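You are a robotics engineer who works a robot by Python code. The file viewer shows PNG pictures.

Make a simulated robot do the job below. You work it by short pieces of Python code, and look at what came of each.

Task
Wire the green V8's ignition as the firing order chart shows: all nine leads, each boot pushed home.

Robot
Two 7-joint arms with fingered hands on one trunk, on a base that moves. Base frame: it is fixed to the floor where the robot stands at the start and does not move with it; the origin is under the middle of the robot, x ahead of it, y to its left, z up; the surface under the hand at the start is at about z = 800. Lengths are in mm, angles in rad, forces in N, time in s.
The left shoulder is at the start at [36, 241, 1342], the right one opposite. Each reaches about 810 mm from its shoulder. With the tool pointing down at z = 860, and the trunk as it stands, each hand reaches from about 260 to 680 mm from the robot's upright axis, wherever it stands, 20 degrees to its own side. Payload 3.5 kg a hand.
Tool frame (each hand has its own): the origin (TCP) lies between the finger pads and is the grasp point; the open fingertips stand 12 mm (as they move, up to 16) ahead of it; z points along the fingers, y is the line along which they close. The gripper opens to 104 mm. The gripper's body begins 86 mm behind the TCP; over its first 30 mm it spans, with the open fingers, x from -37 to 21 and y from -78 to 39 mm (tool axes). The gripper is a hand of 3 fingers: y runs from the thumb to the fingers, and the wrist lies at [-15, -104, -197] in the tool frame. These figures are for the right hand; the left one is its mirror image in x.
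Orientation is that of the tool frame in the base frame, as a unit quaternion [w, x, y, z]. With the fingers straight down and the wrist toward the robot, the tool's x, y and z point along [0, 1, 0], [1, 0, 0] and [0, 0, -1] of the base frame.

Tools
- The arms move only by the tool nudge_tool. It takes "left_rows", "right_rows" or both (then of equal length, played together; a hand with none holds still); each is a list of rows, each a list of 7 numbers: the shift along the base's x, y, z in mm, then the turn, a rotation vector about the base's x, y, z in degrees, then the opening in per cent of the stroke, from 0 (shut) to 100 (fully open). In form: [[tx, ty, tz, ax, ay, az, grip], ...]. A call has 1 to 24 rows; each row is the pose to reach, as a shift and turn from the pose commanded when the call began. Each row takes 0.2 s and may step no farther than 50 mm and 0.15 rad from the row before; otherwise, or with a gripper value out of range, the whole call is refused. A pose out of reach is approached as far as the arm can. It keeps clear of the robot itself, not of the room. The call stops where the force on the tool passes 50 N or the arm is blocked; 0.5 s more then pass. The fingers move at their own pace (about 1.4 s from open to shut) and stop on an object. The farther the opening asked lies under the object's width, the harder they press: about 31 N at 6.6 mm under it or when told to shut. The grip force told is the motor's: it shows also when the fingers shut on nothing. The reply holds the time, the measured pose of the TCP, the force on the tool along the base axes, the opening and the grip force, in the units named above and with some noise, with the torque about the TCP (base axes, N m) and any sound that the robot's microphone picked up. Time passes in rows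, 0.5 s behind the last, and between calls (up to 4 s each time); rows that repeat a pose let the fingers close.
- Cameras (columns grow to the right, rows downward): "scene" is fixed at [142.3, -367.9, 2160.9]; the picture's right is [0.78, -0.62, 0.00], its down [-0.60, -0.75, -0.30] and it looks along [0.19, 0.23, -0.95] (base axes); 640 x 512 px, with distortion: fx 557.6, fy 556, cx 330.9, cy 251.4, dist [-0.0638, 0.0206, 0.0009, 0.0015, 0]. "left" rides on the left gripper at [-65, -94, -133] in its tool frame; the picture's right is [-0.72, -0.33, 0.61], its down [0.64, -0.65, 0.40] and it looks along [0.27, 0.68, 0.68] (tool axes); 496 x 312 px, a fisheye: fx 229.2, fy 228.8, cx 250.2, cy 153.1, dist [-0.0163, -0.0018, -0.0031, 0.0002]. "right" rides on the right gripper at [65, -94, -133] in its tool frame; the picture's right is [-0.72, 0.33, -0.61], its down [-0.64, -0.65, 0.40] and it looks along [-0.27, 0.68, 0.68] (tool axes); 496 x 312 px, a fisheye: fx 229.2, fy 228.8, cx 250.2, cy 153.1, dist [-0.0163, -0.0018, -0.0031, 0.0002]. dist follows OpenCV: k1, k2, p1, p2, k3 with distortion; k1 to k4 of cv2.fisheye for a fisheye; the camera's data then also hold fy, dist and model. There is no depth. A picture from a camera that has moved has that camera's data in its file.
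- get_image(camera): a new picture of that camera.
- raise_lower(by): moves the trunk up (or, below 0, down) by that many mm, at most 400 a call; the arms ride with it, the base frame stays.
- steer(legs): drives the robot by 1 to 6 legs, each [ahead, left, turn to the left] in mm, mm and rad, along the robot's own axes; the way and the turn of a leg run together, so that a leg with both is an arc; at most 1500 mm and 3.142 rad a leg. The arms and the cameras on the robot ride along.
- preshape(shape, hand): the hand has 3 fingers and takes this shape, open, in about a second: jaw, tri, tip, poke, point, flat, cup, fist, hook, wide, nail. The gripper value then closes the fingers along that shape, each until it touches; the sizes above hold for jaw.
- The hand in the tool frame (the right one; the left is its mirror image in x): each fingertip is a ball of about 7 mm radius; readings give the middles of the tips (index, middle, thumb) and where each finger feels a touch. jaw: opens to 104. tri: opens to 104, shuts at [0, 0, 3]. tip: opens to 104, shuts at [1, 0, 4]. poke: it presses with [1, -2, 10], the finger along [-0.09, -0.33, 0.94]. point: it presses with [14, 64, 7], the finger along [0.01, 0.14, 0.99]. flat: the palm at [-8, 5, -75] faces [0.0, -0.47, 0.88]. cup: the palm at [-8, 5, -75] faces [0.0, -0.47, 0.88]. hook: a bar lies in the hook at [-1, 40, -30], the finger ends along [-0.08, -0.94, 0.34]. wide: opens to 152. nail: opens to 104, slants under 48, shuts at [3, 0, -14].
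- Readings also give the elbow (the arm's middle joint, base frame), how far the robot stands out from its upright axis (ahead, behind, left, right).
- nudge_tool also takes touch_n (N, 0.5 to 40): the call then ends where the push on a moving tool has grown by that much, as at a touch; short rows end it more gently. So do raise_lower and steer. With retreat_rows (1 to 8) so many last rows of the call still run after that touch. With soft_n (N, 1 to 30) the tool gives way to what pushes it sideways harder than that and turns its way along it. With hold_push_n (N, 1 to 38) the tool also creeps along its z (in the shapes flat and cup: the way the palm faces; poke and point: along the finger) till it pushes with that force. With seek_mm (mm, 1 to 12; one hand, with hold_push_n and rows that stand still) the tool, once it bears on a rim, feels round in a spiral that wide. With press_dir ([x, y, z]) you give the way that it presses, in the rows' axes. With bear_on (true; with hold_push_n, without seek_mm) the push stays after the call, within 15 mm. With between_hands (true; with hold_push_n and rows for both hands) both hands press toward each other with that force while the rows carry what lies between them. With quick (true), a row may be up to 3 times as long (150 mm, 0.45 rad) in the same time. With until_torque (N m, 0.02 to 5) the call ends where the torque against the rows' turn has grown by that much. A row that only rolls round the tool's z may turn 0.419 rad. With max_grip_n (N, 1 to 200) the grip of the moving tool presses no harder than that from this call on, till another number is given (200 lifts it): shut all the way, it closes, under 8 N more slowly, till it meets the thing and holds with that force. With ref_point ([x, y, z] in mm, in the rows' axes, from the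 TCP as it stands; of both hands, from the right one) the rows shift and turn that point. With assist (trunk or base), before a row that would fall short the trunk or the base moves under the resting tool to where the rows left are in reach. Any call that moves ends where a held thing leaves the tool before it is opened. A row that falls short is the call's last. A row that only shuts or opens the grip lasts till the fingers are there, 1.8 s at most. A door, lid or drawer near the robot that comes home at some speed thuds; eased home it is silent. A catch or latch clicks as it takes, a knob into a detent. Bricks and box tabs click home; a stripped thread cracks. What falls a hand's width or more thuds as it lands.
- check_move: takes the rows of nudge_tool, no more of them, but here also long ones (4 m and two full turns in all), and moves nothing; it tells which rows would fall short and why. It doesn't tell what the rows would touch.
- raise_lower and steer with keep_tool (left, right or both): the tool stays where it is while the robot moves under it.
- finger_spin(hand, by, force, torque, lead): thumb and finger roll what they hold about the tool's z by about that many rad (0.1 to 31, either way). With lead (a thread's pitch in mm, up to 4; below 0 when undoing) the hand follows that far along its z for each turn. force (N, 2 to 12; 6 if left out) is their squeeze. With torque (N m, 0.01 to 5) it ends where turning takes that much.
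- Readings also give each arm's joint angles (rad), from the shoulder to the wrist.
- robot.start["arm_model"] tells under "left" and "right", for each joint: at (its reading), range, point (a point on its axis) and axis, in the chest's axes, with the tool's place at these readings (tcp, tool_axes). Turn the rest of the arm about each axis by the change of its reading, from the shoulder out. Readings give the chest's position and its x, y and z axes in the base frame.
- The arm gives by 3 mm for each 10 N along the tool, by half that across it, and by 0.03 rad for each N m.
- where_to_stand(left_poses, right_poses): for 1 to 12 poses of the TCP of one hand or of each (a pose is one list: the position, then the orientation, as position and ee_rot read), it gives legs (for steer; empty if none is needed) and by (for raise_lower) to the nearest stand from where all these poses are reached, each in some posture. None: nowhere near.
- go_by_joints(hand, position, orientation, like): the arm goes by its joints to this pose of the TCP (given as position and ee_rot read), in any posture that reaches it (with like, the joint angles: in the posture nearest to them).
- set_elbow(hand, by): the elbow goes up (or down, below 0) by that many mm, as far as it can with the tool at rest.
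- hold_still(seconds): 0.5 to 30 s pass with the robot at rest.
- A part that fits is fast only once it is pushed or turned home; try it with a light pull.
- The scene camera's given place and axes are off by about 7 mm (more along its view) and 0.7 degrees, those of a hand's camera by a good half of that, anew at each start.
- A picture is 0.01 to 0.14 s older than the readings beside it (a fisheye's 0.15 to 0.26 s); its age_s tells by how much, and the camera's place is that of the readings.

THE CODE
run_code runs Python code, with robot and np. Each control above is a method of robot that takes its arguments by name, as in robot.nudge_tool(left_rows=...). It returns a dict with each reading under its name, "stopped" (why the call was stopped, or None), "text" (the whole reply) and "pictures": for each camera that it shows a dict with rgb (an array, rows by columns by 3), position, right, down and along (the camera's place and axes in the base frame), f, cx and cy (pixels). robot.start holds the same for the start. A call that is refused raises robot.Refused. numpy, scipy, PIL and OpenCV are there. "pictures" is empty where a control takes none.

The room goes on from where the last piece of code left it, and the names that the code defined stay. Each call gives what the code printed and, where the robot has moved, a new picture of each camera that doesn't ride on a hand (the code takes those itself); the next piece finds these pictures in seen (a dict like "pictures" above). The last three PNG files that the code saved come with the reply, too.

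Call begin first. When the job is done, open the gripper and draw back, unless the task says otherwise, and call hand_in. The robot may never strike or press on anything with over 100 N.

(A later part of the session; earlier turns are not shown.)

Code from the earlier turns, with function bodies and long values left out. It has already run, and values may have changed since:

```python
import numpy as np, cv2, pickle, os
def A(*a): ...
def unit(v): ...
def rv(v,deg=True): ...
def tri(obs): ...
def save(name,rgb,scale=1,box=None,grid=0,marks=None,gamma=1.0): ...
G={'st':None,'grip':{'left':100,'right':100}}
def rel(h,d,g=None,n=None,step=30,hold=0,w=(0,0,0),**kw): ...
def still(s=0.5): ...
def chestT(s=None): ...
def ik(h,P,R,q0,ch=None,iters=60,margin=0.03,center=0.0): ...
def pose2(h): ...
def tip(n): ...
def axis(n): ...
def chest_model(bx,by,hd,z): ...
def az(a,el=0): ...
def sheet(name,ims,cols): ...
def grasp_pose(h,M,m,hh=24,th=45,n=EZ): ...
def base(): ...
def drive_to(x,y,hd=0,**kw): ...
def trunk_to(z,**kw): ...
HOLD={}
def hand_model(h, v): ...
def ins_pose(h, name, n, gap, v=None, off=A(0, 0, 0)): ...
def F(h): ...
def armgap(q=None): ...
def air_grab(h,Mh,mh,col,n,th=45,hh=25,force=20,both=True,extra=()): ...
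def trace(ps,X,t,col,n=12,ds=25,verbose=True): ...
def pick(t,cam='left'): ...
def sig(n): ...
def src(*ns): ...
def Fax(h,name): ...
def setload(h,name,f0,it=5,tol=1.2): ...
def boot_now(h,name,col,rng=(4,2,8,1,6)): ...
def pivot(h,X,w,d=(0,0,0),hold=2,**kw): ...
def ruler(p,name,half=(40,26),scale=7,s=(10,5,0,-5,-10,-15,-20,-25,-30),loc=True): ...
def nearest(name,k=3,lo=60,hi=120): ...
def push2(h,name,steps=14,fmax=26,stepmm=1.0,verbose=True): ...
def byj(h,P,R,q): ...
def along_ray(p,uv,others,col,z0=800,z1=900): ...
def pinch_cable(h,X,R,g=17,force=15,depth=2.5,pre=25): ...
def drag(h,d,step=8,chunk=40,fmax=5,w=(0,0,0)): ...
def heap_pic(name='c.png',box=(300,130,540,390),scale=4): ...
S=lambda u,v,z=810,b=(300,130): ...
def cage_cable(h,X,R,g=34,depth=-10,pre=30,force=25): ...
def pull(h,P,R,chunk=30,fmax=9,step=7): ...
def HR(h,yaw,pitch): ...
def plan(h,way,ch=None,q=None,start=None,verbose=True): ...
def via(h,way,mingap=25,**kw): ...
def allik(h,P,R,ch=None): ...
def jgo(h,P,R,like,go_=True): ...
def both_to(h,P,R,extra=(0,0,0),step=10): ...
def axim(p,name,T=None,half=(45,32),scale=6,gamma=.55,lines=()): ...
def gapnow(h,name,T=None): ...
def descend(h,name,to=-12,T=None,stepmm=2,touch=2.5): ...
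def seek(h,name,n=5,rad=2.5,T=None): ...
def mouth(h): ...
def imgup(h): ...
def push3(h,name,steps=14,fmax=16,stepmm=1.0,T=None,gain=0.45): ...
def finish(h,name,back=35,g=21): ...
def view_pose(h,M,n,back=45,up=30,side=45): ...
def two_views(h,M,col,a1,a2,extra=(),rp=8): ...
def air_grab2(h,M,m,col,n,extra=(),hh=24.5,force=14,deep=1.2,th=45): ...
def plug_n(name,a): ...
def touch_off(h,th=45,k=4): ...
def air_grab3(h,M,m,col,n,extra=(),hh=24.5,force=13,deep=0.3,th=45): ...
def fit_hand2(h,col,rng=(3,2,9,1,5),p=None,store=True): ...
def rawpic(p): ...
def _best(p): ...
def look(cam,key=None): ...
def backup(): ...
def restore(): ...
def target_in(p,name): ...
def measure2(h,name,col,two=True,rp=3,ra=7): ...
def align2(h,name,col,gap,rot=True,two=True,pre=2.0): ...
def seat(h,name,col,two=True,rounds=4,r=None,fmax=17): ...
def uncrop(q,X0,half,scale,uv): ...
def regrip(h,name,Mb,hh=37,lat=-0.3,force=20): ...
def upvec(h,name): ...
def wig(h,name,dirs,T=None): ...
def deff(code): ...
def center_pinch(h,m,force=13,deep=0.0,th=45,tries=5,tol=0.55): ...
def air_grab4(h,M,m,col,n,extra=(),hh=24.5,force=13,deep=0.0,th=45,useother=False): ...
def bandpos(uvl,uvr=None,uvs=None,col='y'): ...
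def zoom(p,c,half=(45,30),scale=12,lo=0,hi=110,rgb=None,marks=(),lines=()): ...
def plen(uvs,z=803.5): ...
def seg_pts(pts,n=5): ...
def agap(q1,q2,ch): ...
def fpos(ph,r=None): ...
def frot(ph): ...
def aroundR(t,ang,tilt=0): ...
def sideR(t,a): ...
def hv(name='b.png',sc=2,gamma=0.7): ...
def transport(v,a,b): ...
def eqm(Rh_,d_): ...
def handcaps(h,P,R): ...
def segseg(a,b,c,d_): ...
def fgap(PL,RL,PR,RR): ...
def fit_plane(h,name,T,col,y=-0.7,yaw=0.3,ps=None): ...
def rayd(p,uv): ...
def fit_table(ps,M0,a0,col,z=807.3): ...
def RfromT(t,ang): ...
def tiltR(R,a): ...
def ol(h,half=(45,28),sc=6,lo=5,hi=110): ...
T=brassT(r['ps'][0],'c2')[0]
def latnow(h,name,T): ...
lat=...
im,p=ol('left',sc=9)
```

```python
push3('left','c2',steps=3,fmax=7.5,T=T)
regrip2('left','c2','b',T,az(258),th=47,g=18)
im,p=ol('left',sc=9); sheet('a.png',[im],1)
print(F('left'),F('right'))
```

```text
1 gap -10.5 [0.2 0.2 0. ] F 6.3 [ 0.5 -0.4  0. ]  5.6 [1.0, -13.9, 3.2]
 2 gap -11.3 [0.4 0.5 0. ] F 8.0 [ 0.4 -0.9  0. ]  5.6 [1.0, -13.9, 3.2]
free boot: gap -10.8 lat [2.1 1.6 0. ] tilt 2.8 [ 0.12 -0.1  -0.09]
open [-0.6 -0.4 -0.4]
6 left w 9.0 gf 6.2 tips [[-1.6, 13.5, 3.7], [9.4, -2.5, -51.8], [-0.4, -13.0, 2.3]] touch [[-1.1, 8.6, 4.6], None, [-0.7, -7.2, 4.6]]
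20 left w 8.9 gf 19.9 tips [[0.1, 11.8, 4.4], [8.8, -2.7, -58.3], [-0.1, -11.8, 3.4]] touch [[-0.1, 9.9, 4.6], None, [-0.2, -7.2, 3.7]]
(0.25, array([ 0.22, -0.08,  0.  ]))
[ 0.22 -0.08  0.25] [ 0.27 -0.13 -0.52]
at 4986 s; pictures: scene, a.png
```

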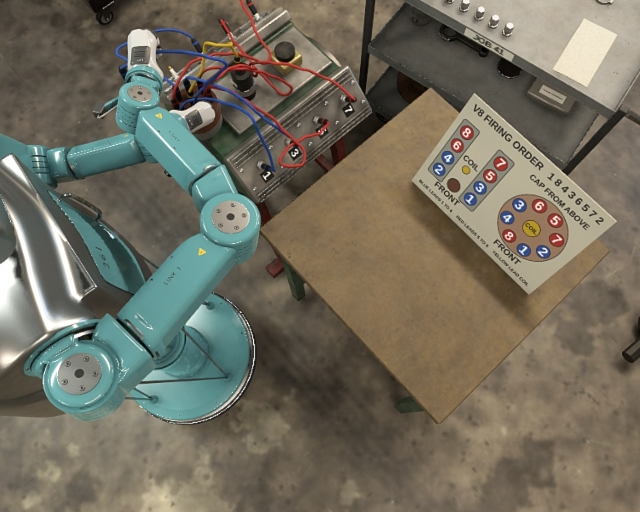

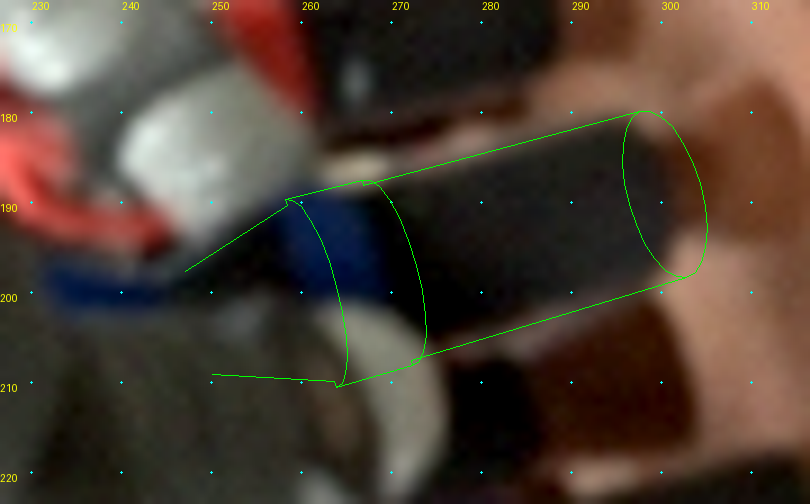

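```python
o=push2('left','c2',steps=18,fmax=19.5); print(o)
sheet('a.png',[ruler(look('left'),'c2',loc=False)],1)
```

```text
1 went -0.0 [1.  0.5 0. ] F 2.2 [-0.5 -1.3  0. ]  8.9 19.7 [-0.1, -11.8, 3.4]
 2 went -0.0 [1.  0.2 0. ] F 2.6 [-0.1 -0.5  0. ]  8.9 19.7 [-0.1, -11.8, 3.4]
 3 went 0.3 [0.9 0.3 0. ] F 4.6 [-0.7  0.3  0. ]  8.9 20.0 [1.2, -12.2, 3.9]
 4 went 0.1 [ 0.8 -0.2  0. ] F 6.0 [-0.2 -0.5  0. ]  8.9 19.9 [1.2, -12.2, 3.9]
 5 went 0.5 [ 0.5 -0.3  0. ] F 6.7 [ 0.5 -1.   0. ]  8.9 19.9 [1.2, -12.2, 3.9]
 6 went 1.9 [ 3.1 -0.8  0. ] F 8.1 [ 0.4 -1.1  0. ]  8.9 19.7 [1.8, -12.2, 2.6]
 7 went 2.2 [ 3.1 -1.2  0. ] F 9.8 [ 0.2 -0.5  0. ]  9.0 19.4 [1.8, -12.2, 2.6]
 8 went 2.1 [ 2.6 -1.5  0. ] F 12.0 [-0.5 -1.5  0. ]  8.9 20.2 [1.8, -12.2, 2.6]
 9 went 2.8 [ 2.8 -1.6  0. ] F 12.9 [-0.7 -0.6  0. ]  8.9 20.0 [1.8, -12.2, 2.6]
10 went 2.7 [ 2.7 -2.1  0. ] F 12.9 [-1.5 -0.4  0. ]  8.9 19.9 [1.3, -11.6, 4.5]
11 went 3.9 [ 2.2 -1.3  0. ] F 13.6 [-1.4 -0.3  0. ]  8.9 20.2 [1.3, -11.6, 4.5]
12 went 4.5 [ 2.1 -1.8  0. ] F 16.2 [-0.8 -0.5  0. ]  8.9 20.4 [2.2, -11.4, 3.4]
13 went 7.6 [ 1.  -1.9  0. ] F 14.7 [-1.3 -0.4  0. ] snap 8.8 20.2 [1.1, -11.4, 2.7]
snap
at 4996 s; pictures: scene, a.png
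```

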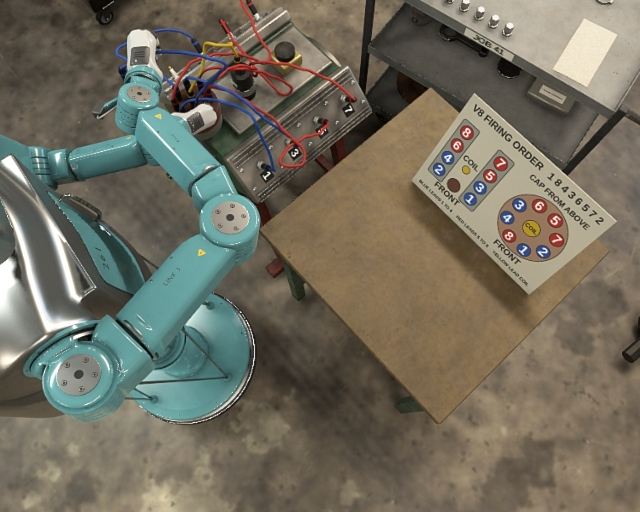

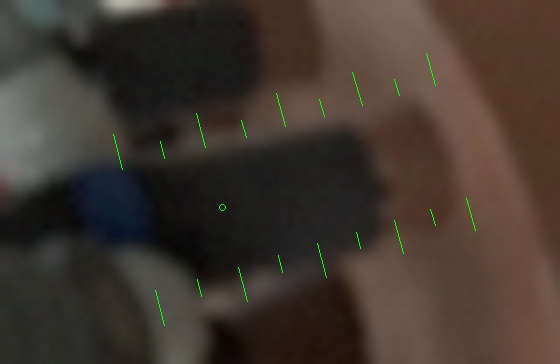

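```python
o=push2('left','c2',steps=5,fmax=19.5); print(o)
finish2('left','c2',back=40,g=19)
still(0.5); p=look('left')
sheet('a.png',[ruler(p,k,loc=False) for k in ('c2','c1','c7','c8')],2)
save('b.png',p['rgb'],2,gamma=.75,grid=50)
print(pose2('left')[0],pose2('right')[0],G['st']['left_joint angles'],G['st']['right_joint angles'])
```

```text
1 went -1.2 [0.2 0.3 0. ] F 14.0 [-2.7 -0.1  0. ]  8.8 19.9 [1.1, -11.4, 2.7]
 2 went -1.4 [0.9 1.4 0. ] F 14.5 [-2.4 -1.   0. ]  8.8 19.8 [0.3, -12.2, 2.7]
 3 went -1.0 [0.4 1.1 0. ] F 15.8 [-2.   0.2  0. ]  8.8 19.7 [0.3, -12.2, 2.7]
 4 went 0.5 [-0.2  0.2  0. ] F 17.6 [-3.6 -1.5  0. ]  7.8 20.1 [2.8, -12.8, 2.9]
 5 went 1.5 [-0.4 -0.5  0. ] F 17.7 [-3.8 -1.9  0. ]  7.7 20.3 [4.0, -12.4, 2.9]
None
home push 20.7
pull 0.1 
pull -0.2 
released None [ 0.4  0.9 -0.4]
[ 320.96  371.84 1023.39] [ 293.86  404.98 1225.05] [0.091, 0.227, -0.489, 1.979, -0.63, -1.436, -0.012] [1.374, -0.199, -1.569, 1.489, 0.309, -0.792, 1.162]
at 5012 s; pictures: scene, a.png, b.png
```

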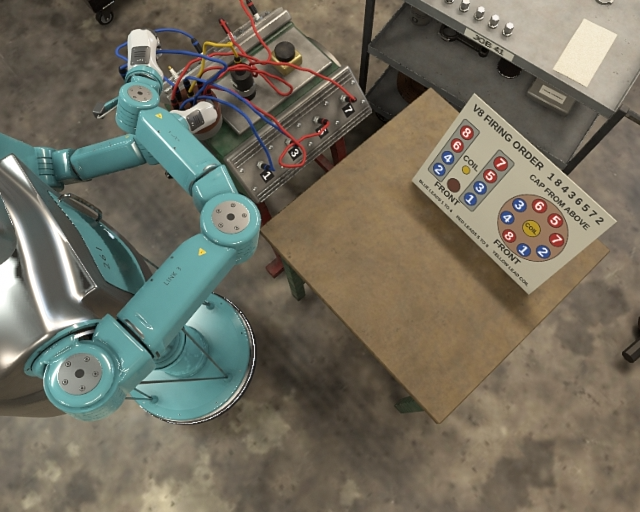

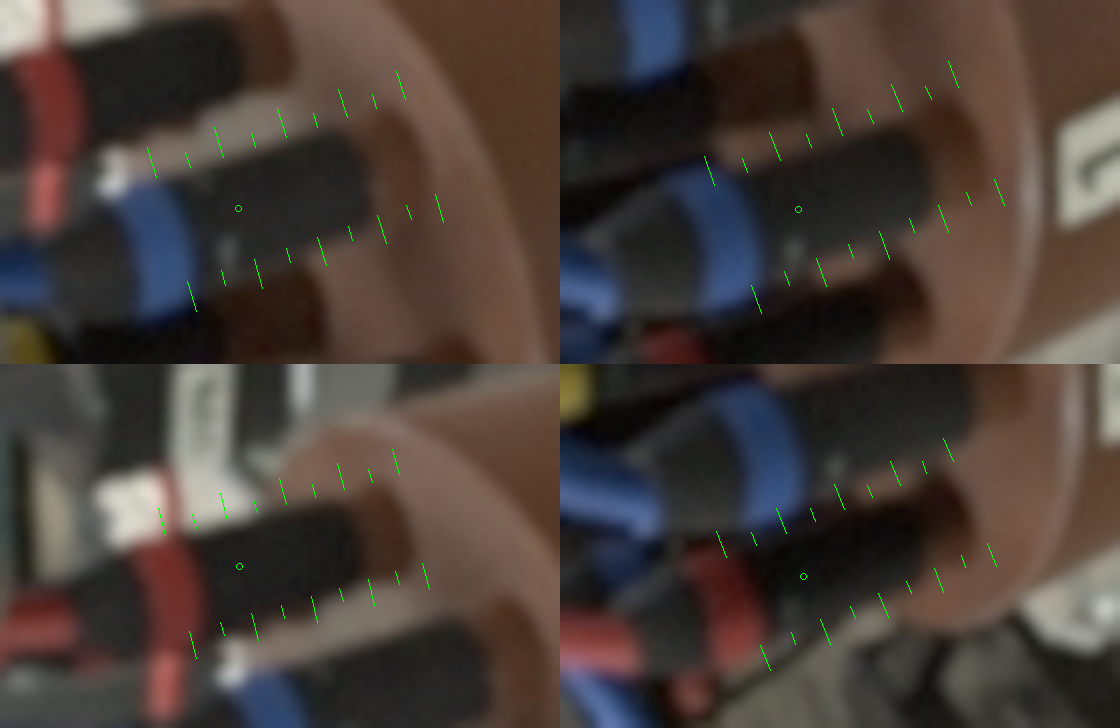

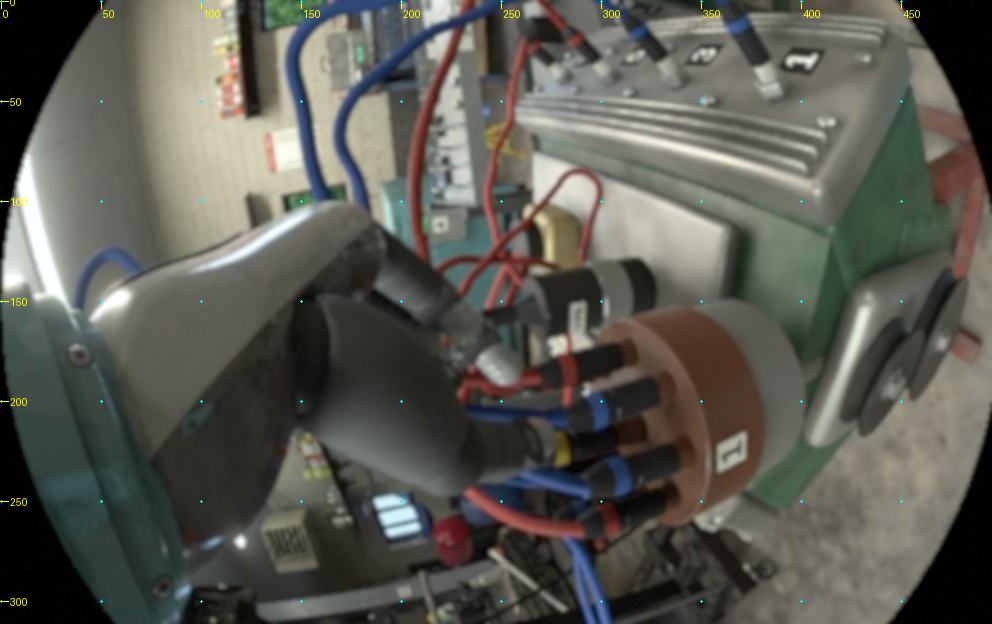

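```python
rel('left',(-12,-22,4),step=8,touch_n=3); rel('left',(-65,-5,0),step=12,touch_n=3)
rel('right',(10,-5,45),step=10); print(F('right'))
print(pose2('left')[0],pose2('right')[0])
HOLD['left']=A(28,0,52,-0.5,0)
print(tip('p2'),axis('p2'))
Rh=rv(az(10)*0)@HR('right',10,8); d=unit(A(.1,-.8,.58))
for bx,by in ((-120,620),(-120,560),(-60,620),(-180,600)):
  for z in (1200,1260,1320):
    ch=chest_model(bx,by,0,z); out=[]
    for a in (-35,-50):
        P,R=ins_pose('left','p2',plug_n('p2',a),0)
        ql,e1,_=ik('left',P,R,A(1.0,.6,-1.2,1.5,.1,.8,0),ch,center=.3)
        qr,e2,_=ik('right',tailpos('left',P,R)+d*80,Rh,A(1.3,.5,-1.4,1.7,.5,-1.1,1.1),ch,center=.3)
        out.append((a,round(e1),ql.round(1).tolist()))
    Pg,Rg=grasp_pose('left',A(370,688,838),A(0,0,-1.),hh=27,th=55,n=az(132))
    qg,e3,_=ik('left',Pg,Rg,ql,ch,center=.3)
    print(bx,by,z,out,'| R',round(e2),qr.round(1),agap(ql,qr,ch)[0],'| grab',round(e3),qg.round(1),agap(qg,qr,ch)[0])
```

```text
[-0.3 -0.7 -1. ]
[ 240.97  344.93 1027.38] [ 304.84  399.88 1270.61]
[367.32 647.17 846.3 ] [-0.05  0.71  0.71]
-120 620 1200 [(-35, 0, [0.6, 0.6, -1.1, 1.3, -0.1, 1.0, -0.2]), (-50, 0, [0.8, 0.5, -1.2, 1.0, -0.2, 1.3, -0.3])] | R 0 [ 1.4  0.4 -1.5  2.   0.5 -1.5  1.4] 131 | grab 0 [ 1.1  0.8 -1.3  1.6 -0.9  0.8  0.6] 99
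-120 620 1260 [(-35, 0, [0.6, 0.4, -1.1, 0.8, -0.1, 1.3, -0.3]), (-50, 8, [0.8, 0.1, -1.2, 0.1, -0.2, 1.8, -0.4])] | R 0 [ 1.   0.3 -1.4  1.8  0.3 -1.4  1.2] 124 | grab 42 [ 1.1  0.1 -1.3  0.1 -0.7  1.6 -0.1] 115
-120 620 1320 [(-35, 27, [0.7, 0.1, -1.2, 0.1, -0.1, 1.6, -0.4]), (-50, 58, [0.8, 0.1, -1.3, 0.1, -0.2, 1.8, -0.5])] | R 0 [ 0.8  0.3 -1.3  1.6  0.1 -1.2  1.2] 82 | grab 22 [ 1.   0.1 -1.3  0.1 -0.7  1.4 -0.2] 110
-120 560 1200 [(-35, 0, [0.6, 0.7, -1.1, 1.2, -0.0, 1.1, -0.2]), (-50, 0, [0.8, 0.6, -1.2, 0.9, -0.2, 1.5, -0.3])] | R 0 [ 1.4  0.2 -1.6  1.8  0.5 -1.5  1.5] 131 | grab 0 [ 1.   0.9 -1.3  1.6 -0.8  0.9  0.5] 99
-120 560 1260 [(-35, 0, [0.6, 0.5, -1.1, 0.8, -0.1, 1.4, -0.2]), (-50, 15, [0.8, 0.2, -1.2, 0.1, -0.2, 1.9, -0.4])] | R 0 [ 1.1  0.1 -1.4  1.7  0.2 -1.4  1.3] 110 | grab 39 [ 1.1  0.2 -1.3  0.1 -0.7  1.7 -0.2] 103
-120 560 1320 [(-35, 31, [0.7, 0.2, -1.2, 0.1, -0.1, 1.7, -0.3]), (-50, 63, [0.8, 0.2, -1.3, 0.1, -0.2, 1.9, -0.4])] | R 0 [ 0.9  0.1 -1.3  1.5  0.1 -1.3  1.2] 75 | grab 19 [ 1.   0.2 -1.2  0.1 -0.7  1.5 -0.2] 111
-60 620 1200 [(-35, 0, [0.5, 0.7, -1.1, 1.5, -0.0, 0.9, -0.3]), (-50, 0, [0.6, 0.6, -1.1, 1.3, -0.2, 1.2, -0.3])] | R 0 [ 1.4  0.4 -1.7  2.2  0.5 -1.6  1.6] 131 | grab 0 [ 1.   0.9 -1.3  1.9 -1.1  0.6  0.7] 99
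-60 620 1260 [(-35, 0, [0.5, 0.5, -1.1, 1.2, -0.1, 1.1, -0.4]), (-50, 0, [0.6, 0.4, -1.2, 0.9, -0.2, 1.4, -0.4])] | R 0 [ 1.   0.4 -1.4  2.   0.2 -1.6  1.3] 131 | grab 0 [ 0.8  0.8 -1.3  1.6 -1.   0.7  0.5] 99
-60 620 1320 [(-35, 0, [0.5, 0.3, -1.1, 0.5, -0.1, 1.4, -0.4]), (-50, 23, [0.7, 0.1, -1.2, 0.1, -0.2, 1.8, -0.5])] | R 0 [ 0.7  0.3 -1.3  1.9 -0.  -1.4  1.2] 110 | grab 43 [ 0.9  0.1 -1.3  0.1 -0.7  1.5 -0.3] 122
-180 600 1200 [(-35, 0, [0.8, 0.5, -1.1, 0.9, -0.1, 1.2, -0.1]), (-50, 0, [1.0, 0.2, -1.2, 0.2, -0.2, 1.7, -0.3])] | R 0 [ 1.3  0.3 -1.4  1.7  0.5 -1.4  1.3] 131 | grab 0 [ 1.1  0.7 -1.3  1.3 -0.8  0.9  0.5] 99
-180 600 1260 [(-35, 15, [0.9, 0.1, -1.1, 0.1, -0.1, 1.6, -0.2]), (-50, 50, [0.9, 0.1, -1.3, 0.1, -0.1, 1.8, -0.3])] | R 0 [ 1.1  0.2 -1.3  1.5  0.3 -1.3  1.2] 91 | grab 19 [ 1.1  0.1 -1.3  0.1 -0.7  1.5 -0.1] 107
-180 600 1320 [(-35, 63, [0.8, 0.1, -1.2, 0.1, -0.0, 1.6, -0.3]), (-50, 97, [0.8, 0.1, -1.3, 0.1, -0.1, 1.8, -0.4])] | R 0 [ 0.9  0.2 -1.3  1.3  0.2 -1.1  1.1] 59 | grab 0 [ 1.   0.1 -1.3  0.2 -0.7  1.3 -0.1] 98
at 5019 s; pictures: scene
```

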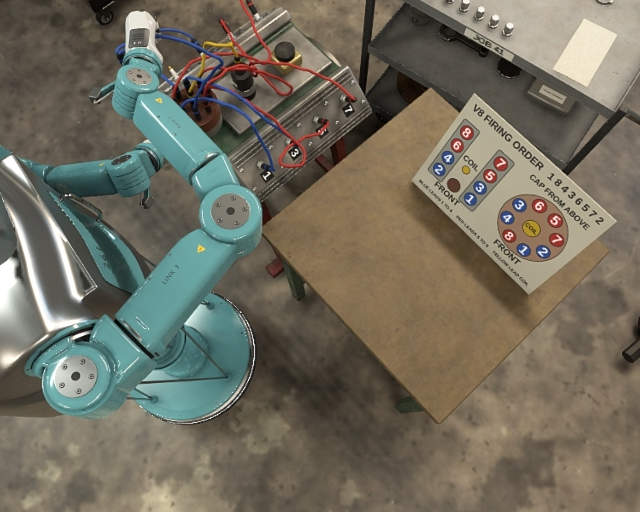

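```python
rel('left',(-10,0,10),step=10)
drive_to(-135,270,0,keep_tool='right')
print(base(),pose2('left')[0],pose2('right')[0],G['st']['right_joint angles'],F('right'),F('left'),agap(A(G['st']['left_joint angles']),A(G['st']['right_joint angles']),chestT()))
ps=hv()
```

```text
[-135.4  265.    -0. ] [ 210.43  503.45 1036.63] [ 303.89  400.04 1271.56] [1.477, 0.34, -1.508, 1.962, 0.497, -0.766, 1.08] [-0.01  0.4  -0.99] [-0.04 -0.29  0.25] (116, 'fore', 'cam')
at 5025 s; pictures: scene, b.png
```

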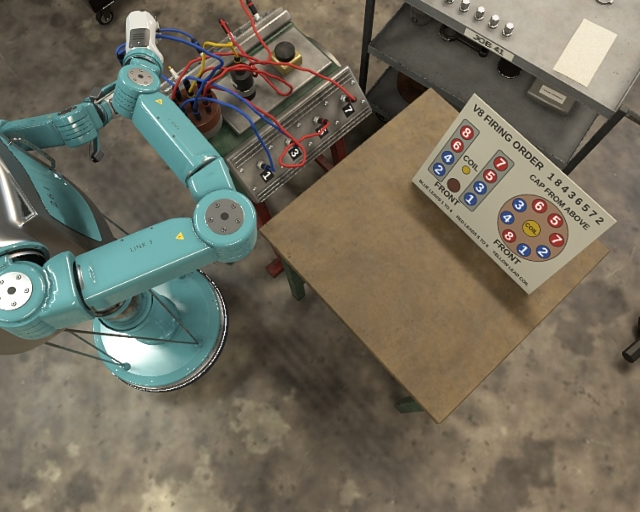

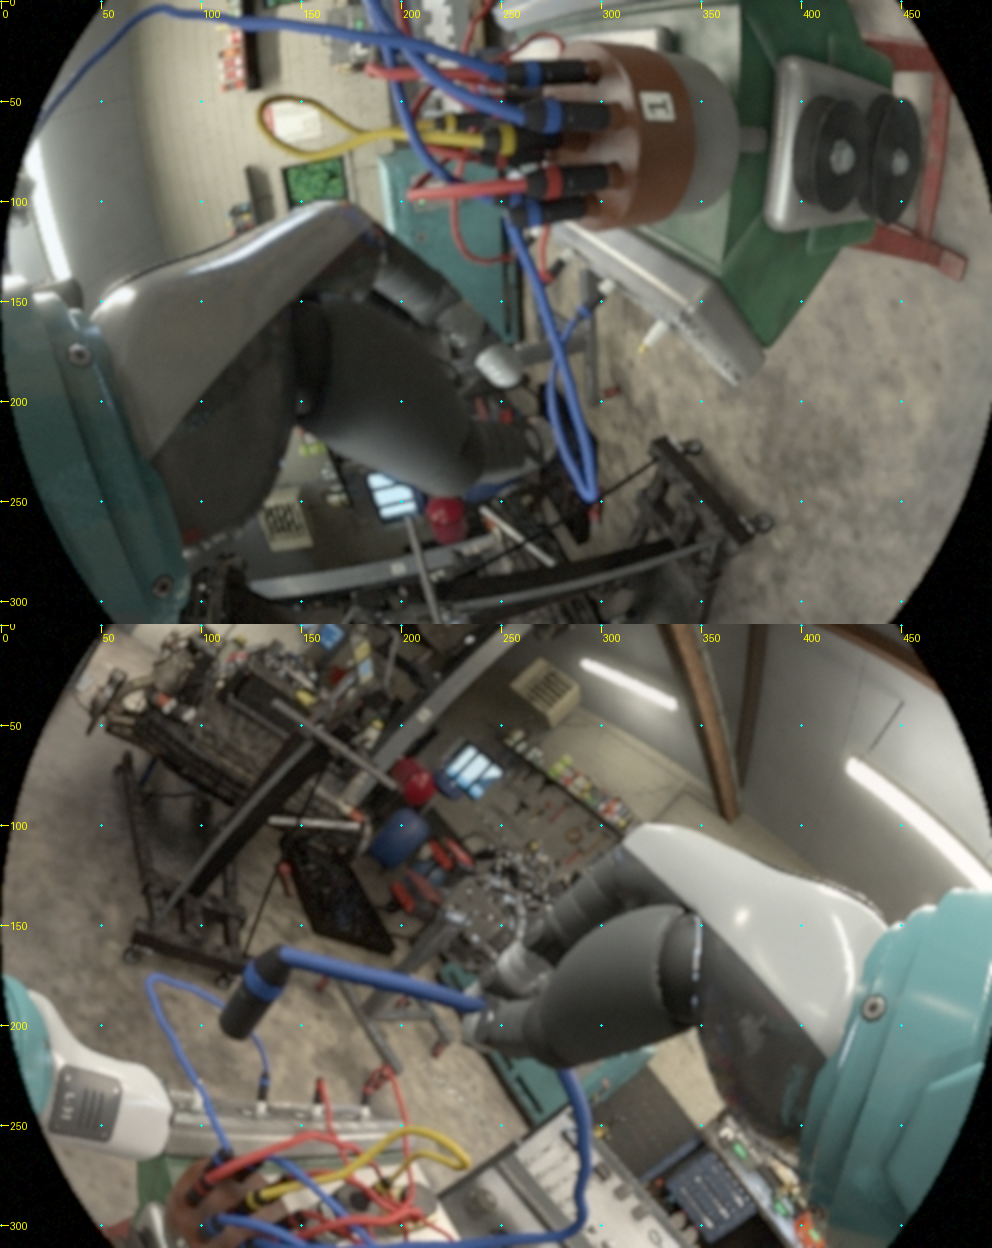

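```python
def GR(n_az,th=47): return grasp_pose('left',A(0,0,0.),A(0,0,-1.),hh=27,th=th,n=az(n_az))[1]
way=[(A(235,620,1035),GR(240)),(A(260,780,1050),GR(205))]
via('left',way,step=15)
print(G['st']['left_joint angles'],G['st']['left_elbow'])
ps=hv()
```

```text
left path: margin 0.11 clear 118 armgap 145 [-1.   1.3  0.5  1.7 -0.4  0.3  0.5]
  off left 4.6 mm 0.3 deg
[-1.124, 1.382, 0.527, 1.731, -0.188, 0.237, 0.332] [-131.2, 807.3, 1360.5]
at 5033 s; pictures: scene, b.png
```

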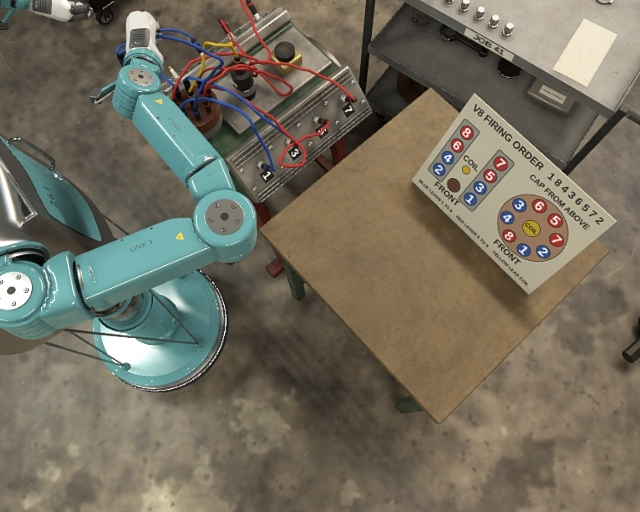

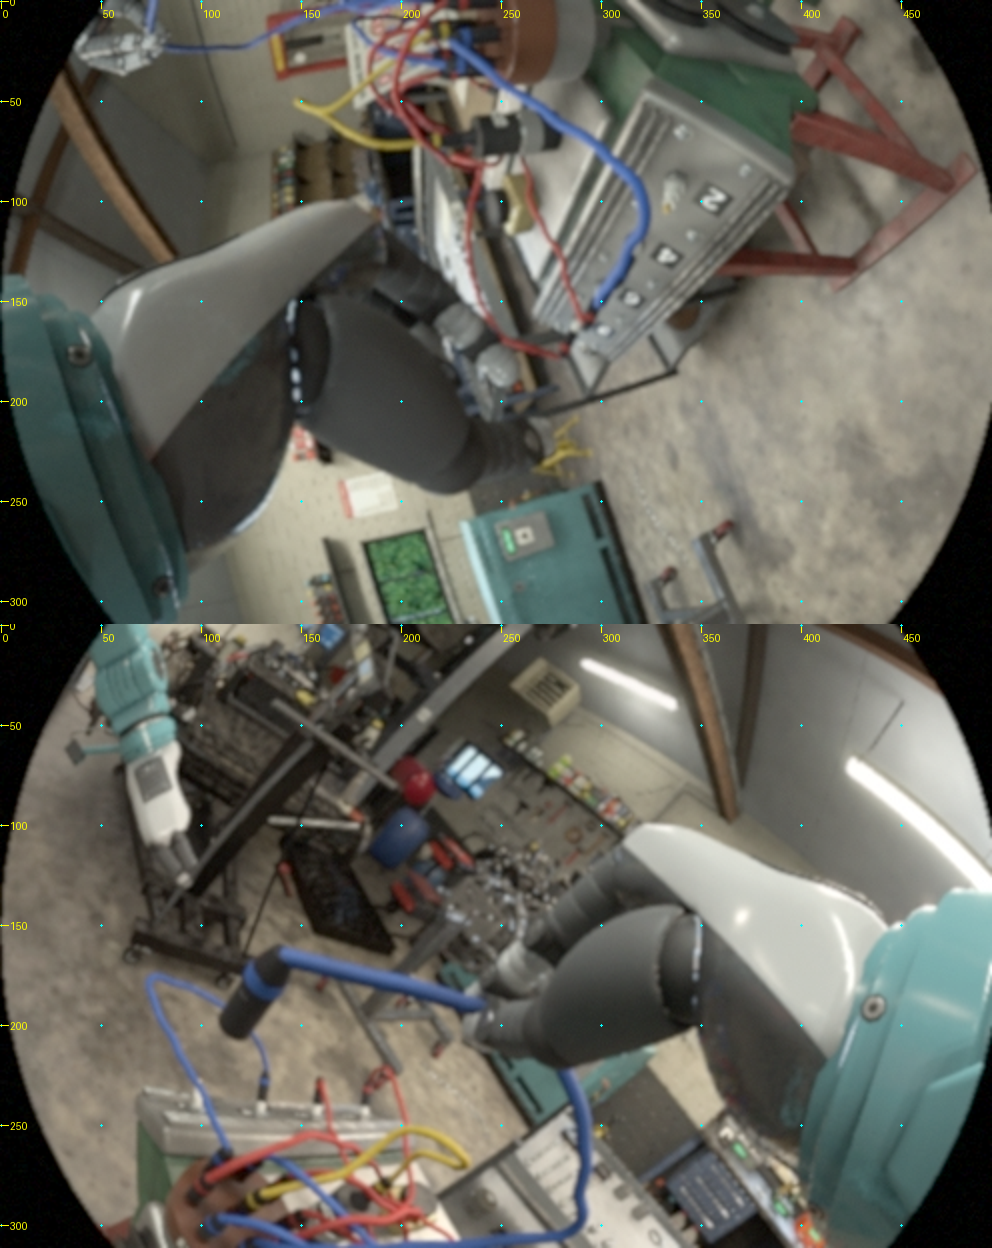

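```python
pl,pr=ps
sc=look('scene')
L4=[]
for uv in [(111,258),(106,246),(100,232),(92,217),(84,203),(77,190),(75,179),(82,177),(92,180),(102,185),(123,203),(130,215),(131,226)]:
    c=along_ray(pr,uv,[pl],'b',850,1020); print(uv,c)
print(tri([(pr,(76,177)),(sc,(117,52))]))
Pn,Rn=A(330,760,1060),GR(185)
for s in allik('left',Pn,Rn): print(s)
```

```text
(111, 258) [array([383.9, 558.7, 860.5]), array([327.4, 495.3, 980.5])]
(106, 246) [array([346.4, 551.3, 926. ])]
(100, 232) [array([339.3, 587.8, 920. ]), array([306.5, 536.5, 996. ])]
(92, 217) [array([329.4, 636.2, 903. ]), array([309.1, 596.6, 955. ]), array([301.2, 581.4, 975. ]), array([300.7, 580.2, 976.5]), array([297.7, 574.5, 984. ]), array([ 289.1,  557.8, 1006. ])]
(84, 203) [array([302.1, 653. , 924.5]), array([295.6, 637. , 943.5]), array([285.4, 612.1, 973. ]), array([ 275.6,  588.1, 1001.5]), array([ 272.2,  579.6, 1011.5])]
(77, 190) [array([268.7, 638.8, 974.5])]
(75, 179) [array([271. , 695.9, 945.5]), array([259.3, 654.4, 987. ])]
(82, 177) [array([289.1, 709.2, 946. ])]
(92, 180) [array([317.6, 713.1, 943.5])]
(102, 185) [array([347.6, 712. , 939. ])]
(123, 203) [array([420.8, 697.8, 911.5])]
(130, 215) [array([451.6, 682.3, 888. ])]
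(131, 226) [array([463.8, 664.9, 862.5])]
(array([263.94, 667.51, 979.37]), array([[ 0.14,  0.44],
       [-0.49, -0.21]]))
(array([ 0.4 ,  1.38, -0.83,  1.34, -0.44,  0.7 ,  0.45]), 1.17, 267, 254)
(array([ 1.1 ,  1.42, -1.68,  1.34, -0.13,  0.67,  0.25]), 0.88, 267, 254)
(array([ 0.04,  0.9 ,  0.21,  1.34,  1.77, -1.14, -2.28]), 0.72, 267, 254)
at 5033 s; pictures: none, as the robot has not moved
```

```python
L4=np.array([(319,475,996),(306,536,996),(297,575,984),(283,612,975),(268,645,970),(268,690,950),(289,709,946),(318,713,943),(348,712,939),(385,707,927),(421,698,911),(452,682,888),(464,665,863)],float)
Pn=A(300,780,1060)
q,e,_=ik('left',Pn,Rn,A(0.4,1.2,-0.7,1.45,0.2,0.3,0.0)); print(q,e)
jgo('left',Pn,Rn,q)
pull('right',A(300,450,1240),HR('right',30,28),chunk=20,fmax=3.5,step=8)
drive_to(-135,420,0,keep_tool='both')
print(base(),G['st']['left_joint angles'],G['st']['right_joint angles'],F('right'))
ps=hv()
```

```text
[ 0.48  1.48 -1.04  1.36 -0.19  0.73  0.25] 0.028699507078227784
left joint path clear 259 armgap 254 tcp box [ 261.  756. 1039.] [ 300.  780. 1060.]
[0.335, 1.463, -0.873, 1.347, -0.232, 0.73, 0.269]
[ 302.  412. 1262.] [ 0.3  0.1 -1. ] [-0.2  0.2  0.2] sp 7.4  338
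[ 301.  425. 1256.] [ 0.4 -0.  -0.8] [ 0.1 -0.  -0. ] sp 7.4  333
[ 302.  437. 1248.] [ 0.8  0.2 -0.5] [ 0.1 -0.1  0.4] sp 7.4  324
[ 300.  449. 1240.] [-0.   0.2 -1. ] [-0.4 -0.4  0.4] sp 7.4  315
[-135.5  422.5    0. ] [0.468, 1.461, -1.038, 1.895, -0.66, 0.195, 0.738] [1.384, 0.487, -1.489, 2.251, 0.328, -1.297, 1.323] [-0.2   0.11 -0.49]
at 5047 s; pictures: scene, b.png
```

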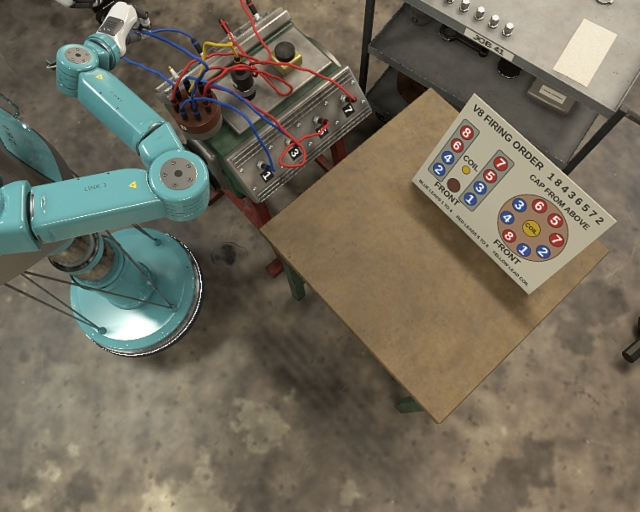

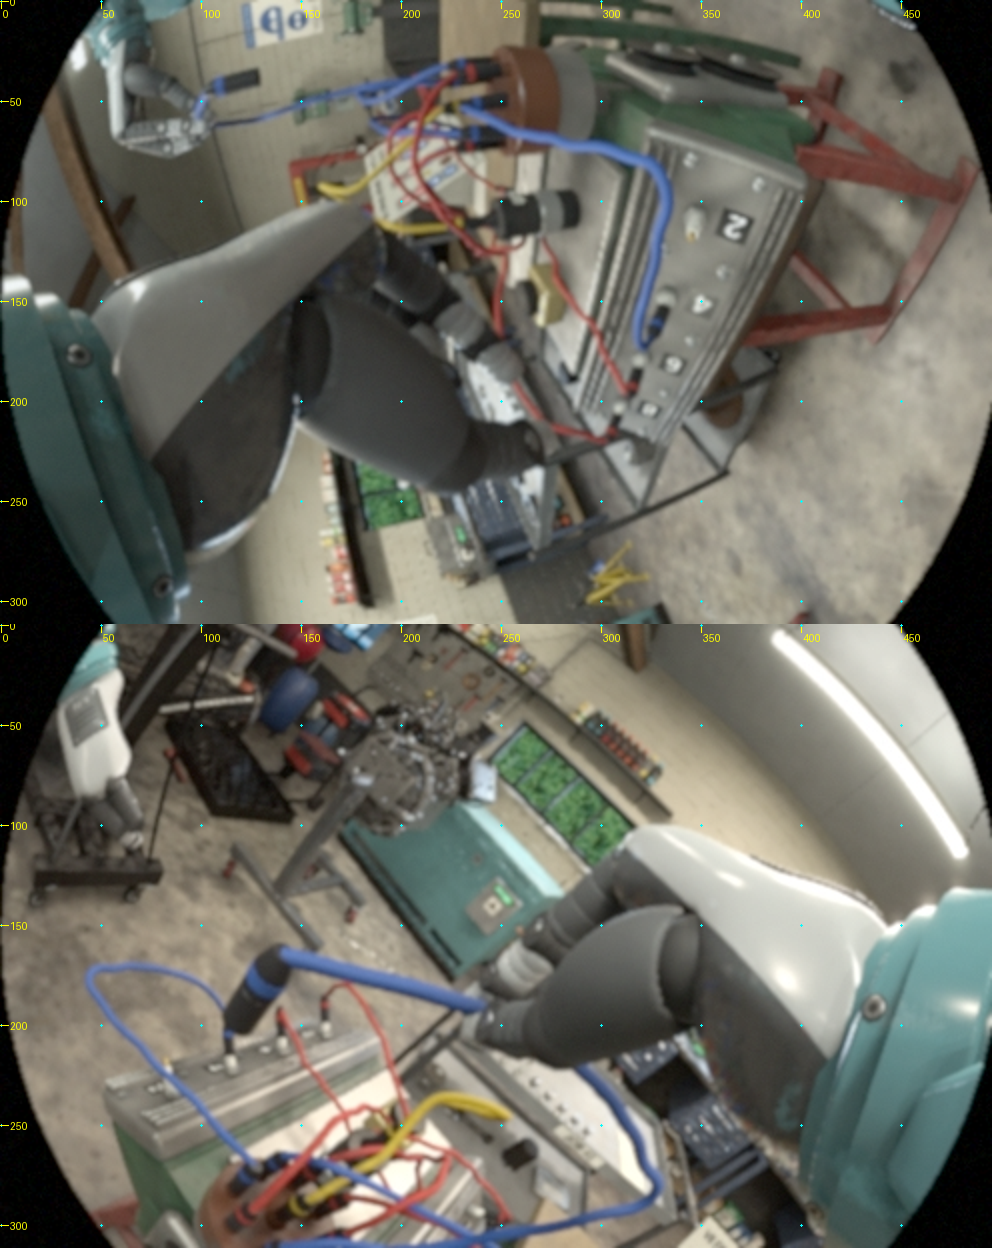

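```python
o=plan('right',[(A(270,520,1190),HR('right',0,18)),(A(285,575,1120),HR('right',-8,12))])
pull('right',A(270,520,1190),HR('right',0,18),chunk=25,fmax=3.5,step=8)
pull('right',A(285,575,1120),HR('right',-8,12),chunk=25,fmax=3.5,step=8)
print(G['st']['right_joint angles'])
ps=hv(); sc=look('scene'); save('a.png',sc['rgb'],4,box=(80,0,320,180),gamma=.8)
```

```text
right path: margin 0.08 clear 221 armgap 113 [ 1.3 -0.3 -1.7  1.4  0.4 -1.8  1.8]
[ 293.  465. 1228.] [-0.2 -0.  -0.4] [-0.2  0.2 -0.4] sp 7.4  306
[ 286.  485. 1216.] [-0.   0.1 -0.3] [ 0.2  0.1 -0.4] sp 7.4  296
[ 278.  505. 1202.] [-0.3 -0.1 -0.7] [0.2 0.2 0.1] sp 7.4  287
[ 269.  519. 1191.] [ 0.1 -0.1 -0.6] [ 0.2 -0.2  0.3] sp 7.4  280
[ 274.  533. 1174.] [ 0.3 -0.1 -0.2] [0.2 0.1 0.3] sp 7.4  263
[ 276.  547. 1156.] [ 0.1 -0.2  0.1] [-0.  -0.   0.1] sp 7.4  249
[ 282.  562. 1137.] [-0.  -0.2 -0. ] [-0.   0.1 -0.3] sp 7.4  233
[ 284.  574. 1118.] [-0.1 -0.1 -0.4] [0.2 0.1 0. ] sp 7.4  219
[1.211, -0.311, -1.593, 1.401, 0.354, -1.81, 1.733]
at 5060 s; pictures: scene, b.png, a.png
```

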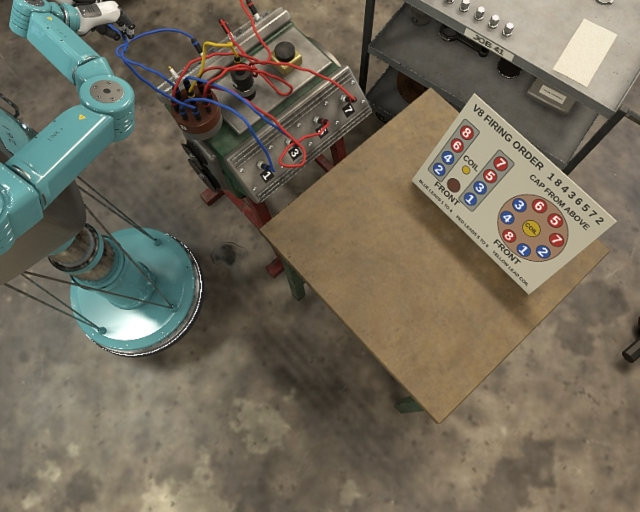

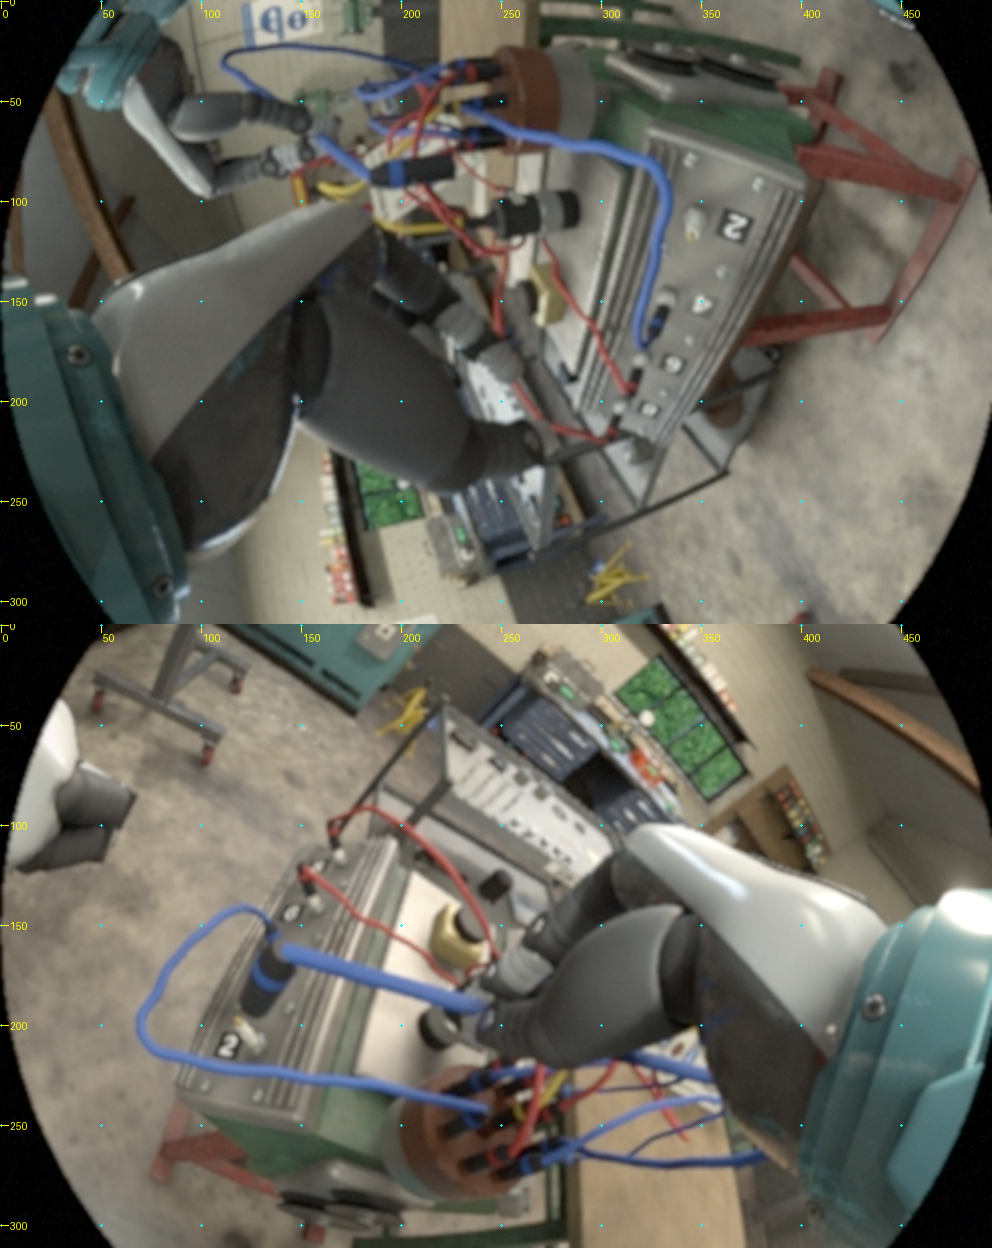

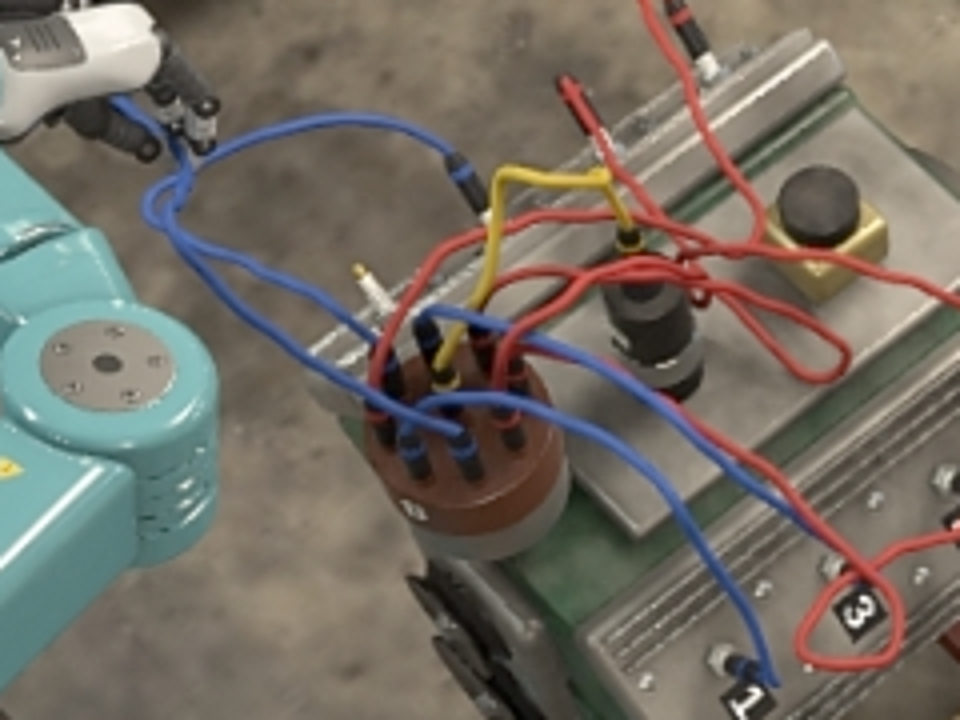

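```python
drive_to(-135,530,0,keep_tool='right'); print(G['st']['right_joint angles'])
pull('right',A(355,592,1075),HR('right',3,10),chunk=25,fmax=3.5,step=8)
drive_to(-110,615,0,keep_tool='right'); print(base(),G['st']['right_joint angles'])
trunk_to(1320,keep_tool='right'); print(G['st']['right_joint angles'],G['st']['left_joint angles'],pose2('left')[0],F('right'))
ps=hv(); sc=look('scene'); save('a.png',sc['rgb'],4,box=(60,0,300,180),gamma=.8)
```

```text
[1.208, 0.049, -1.587, 1.854, 0.353, -1.899, 1.759]
[ 303.  576. 1106.] [ 0.3 -0.2 -0.5] [-0.1 -0.2 -0.1] sp 7.4  207
[ 321.  583. 1097.] [-0.  -0.2 -0. ] [ 0.3 -0.1 -0.1] sp 7.3  201
[ 338.  587. 1087.] [ 0.4  0.3 -0.4] [0.3 0.1 0.2] sp 7.3  193
[ 357.  592. 1073.] [ 0.1  0.5 -0.5] [ 0.   0.1 -0. ] sp 7.8  184
[-113.   614.8   -0. ] [1.192, 0.372, -1.623, 1.885, 0.33, -1.457, 1.559]
[1.332, 0.384, -1.513, 2.021, 0.483, -1.611, 1.513] [0.403, 1.487, -0.97, 1.927, -0.567, 0.176, 0.641] [321.99 975.36 983.85] [ 0.2 -0.8  0.2]
at 5076 s; pictures: scene, b.png, a.png
```

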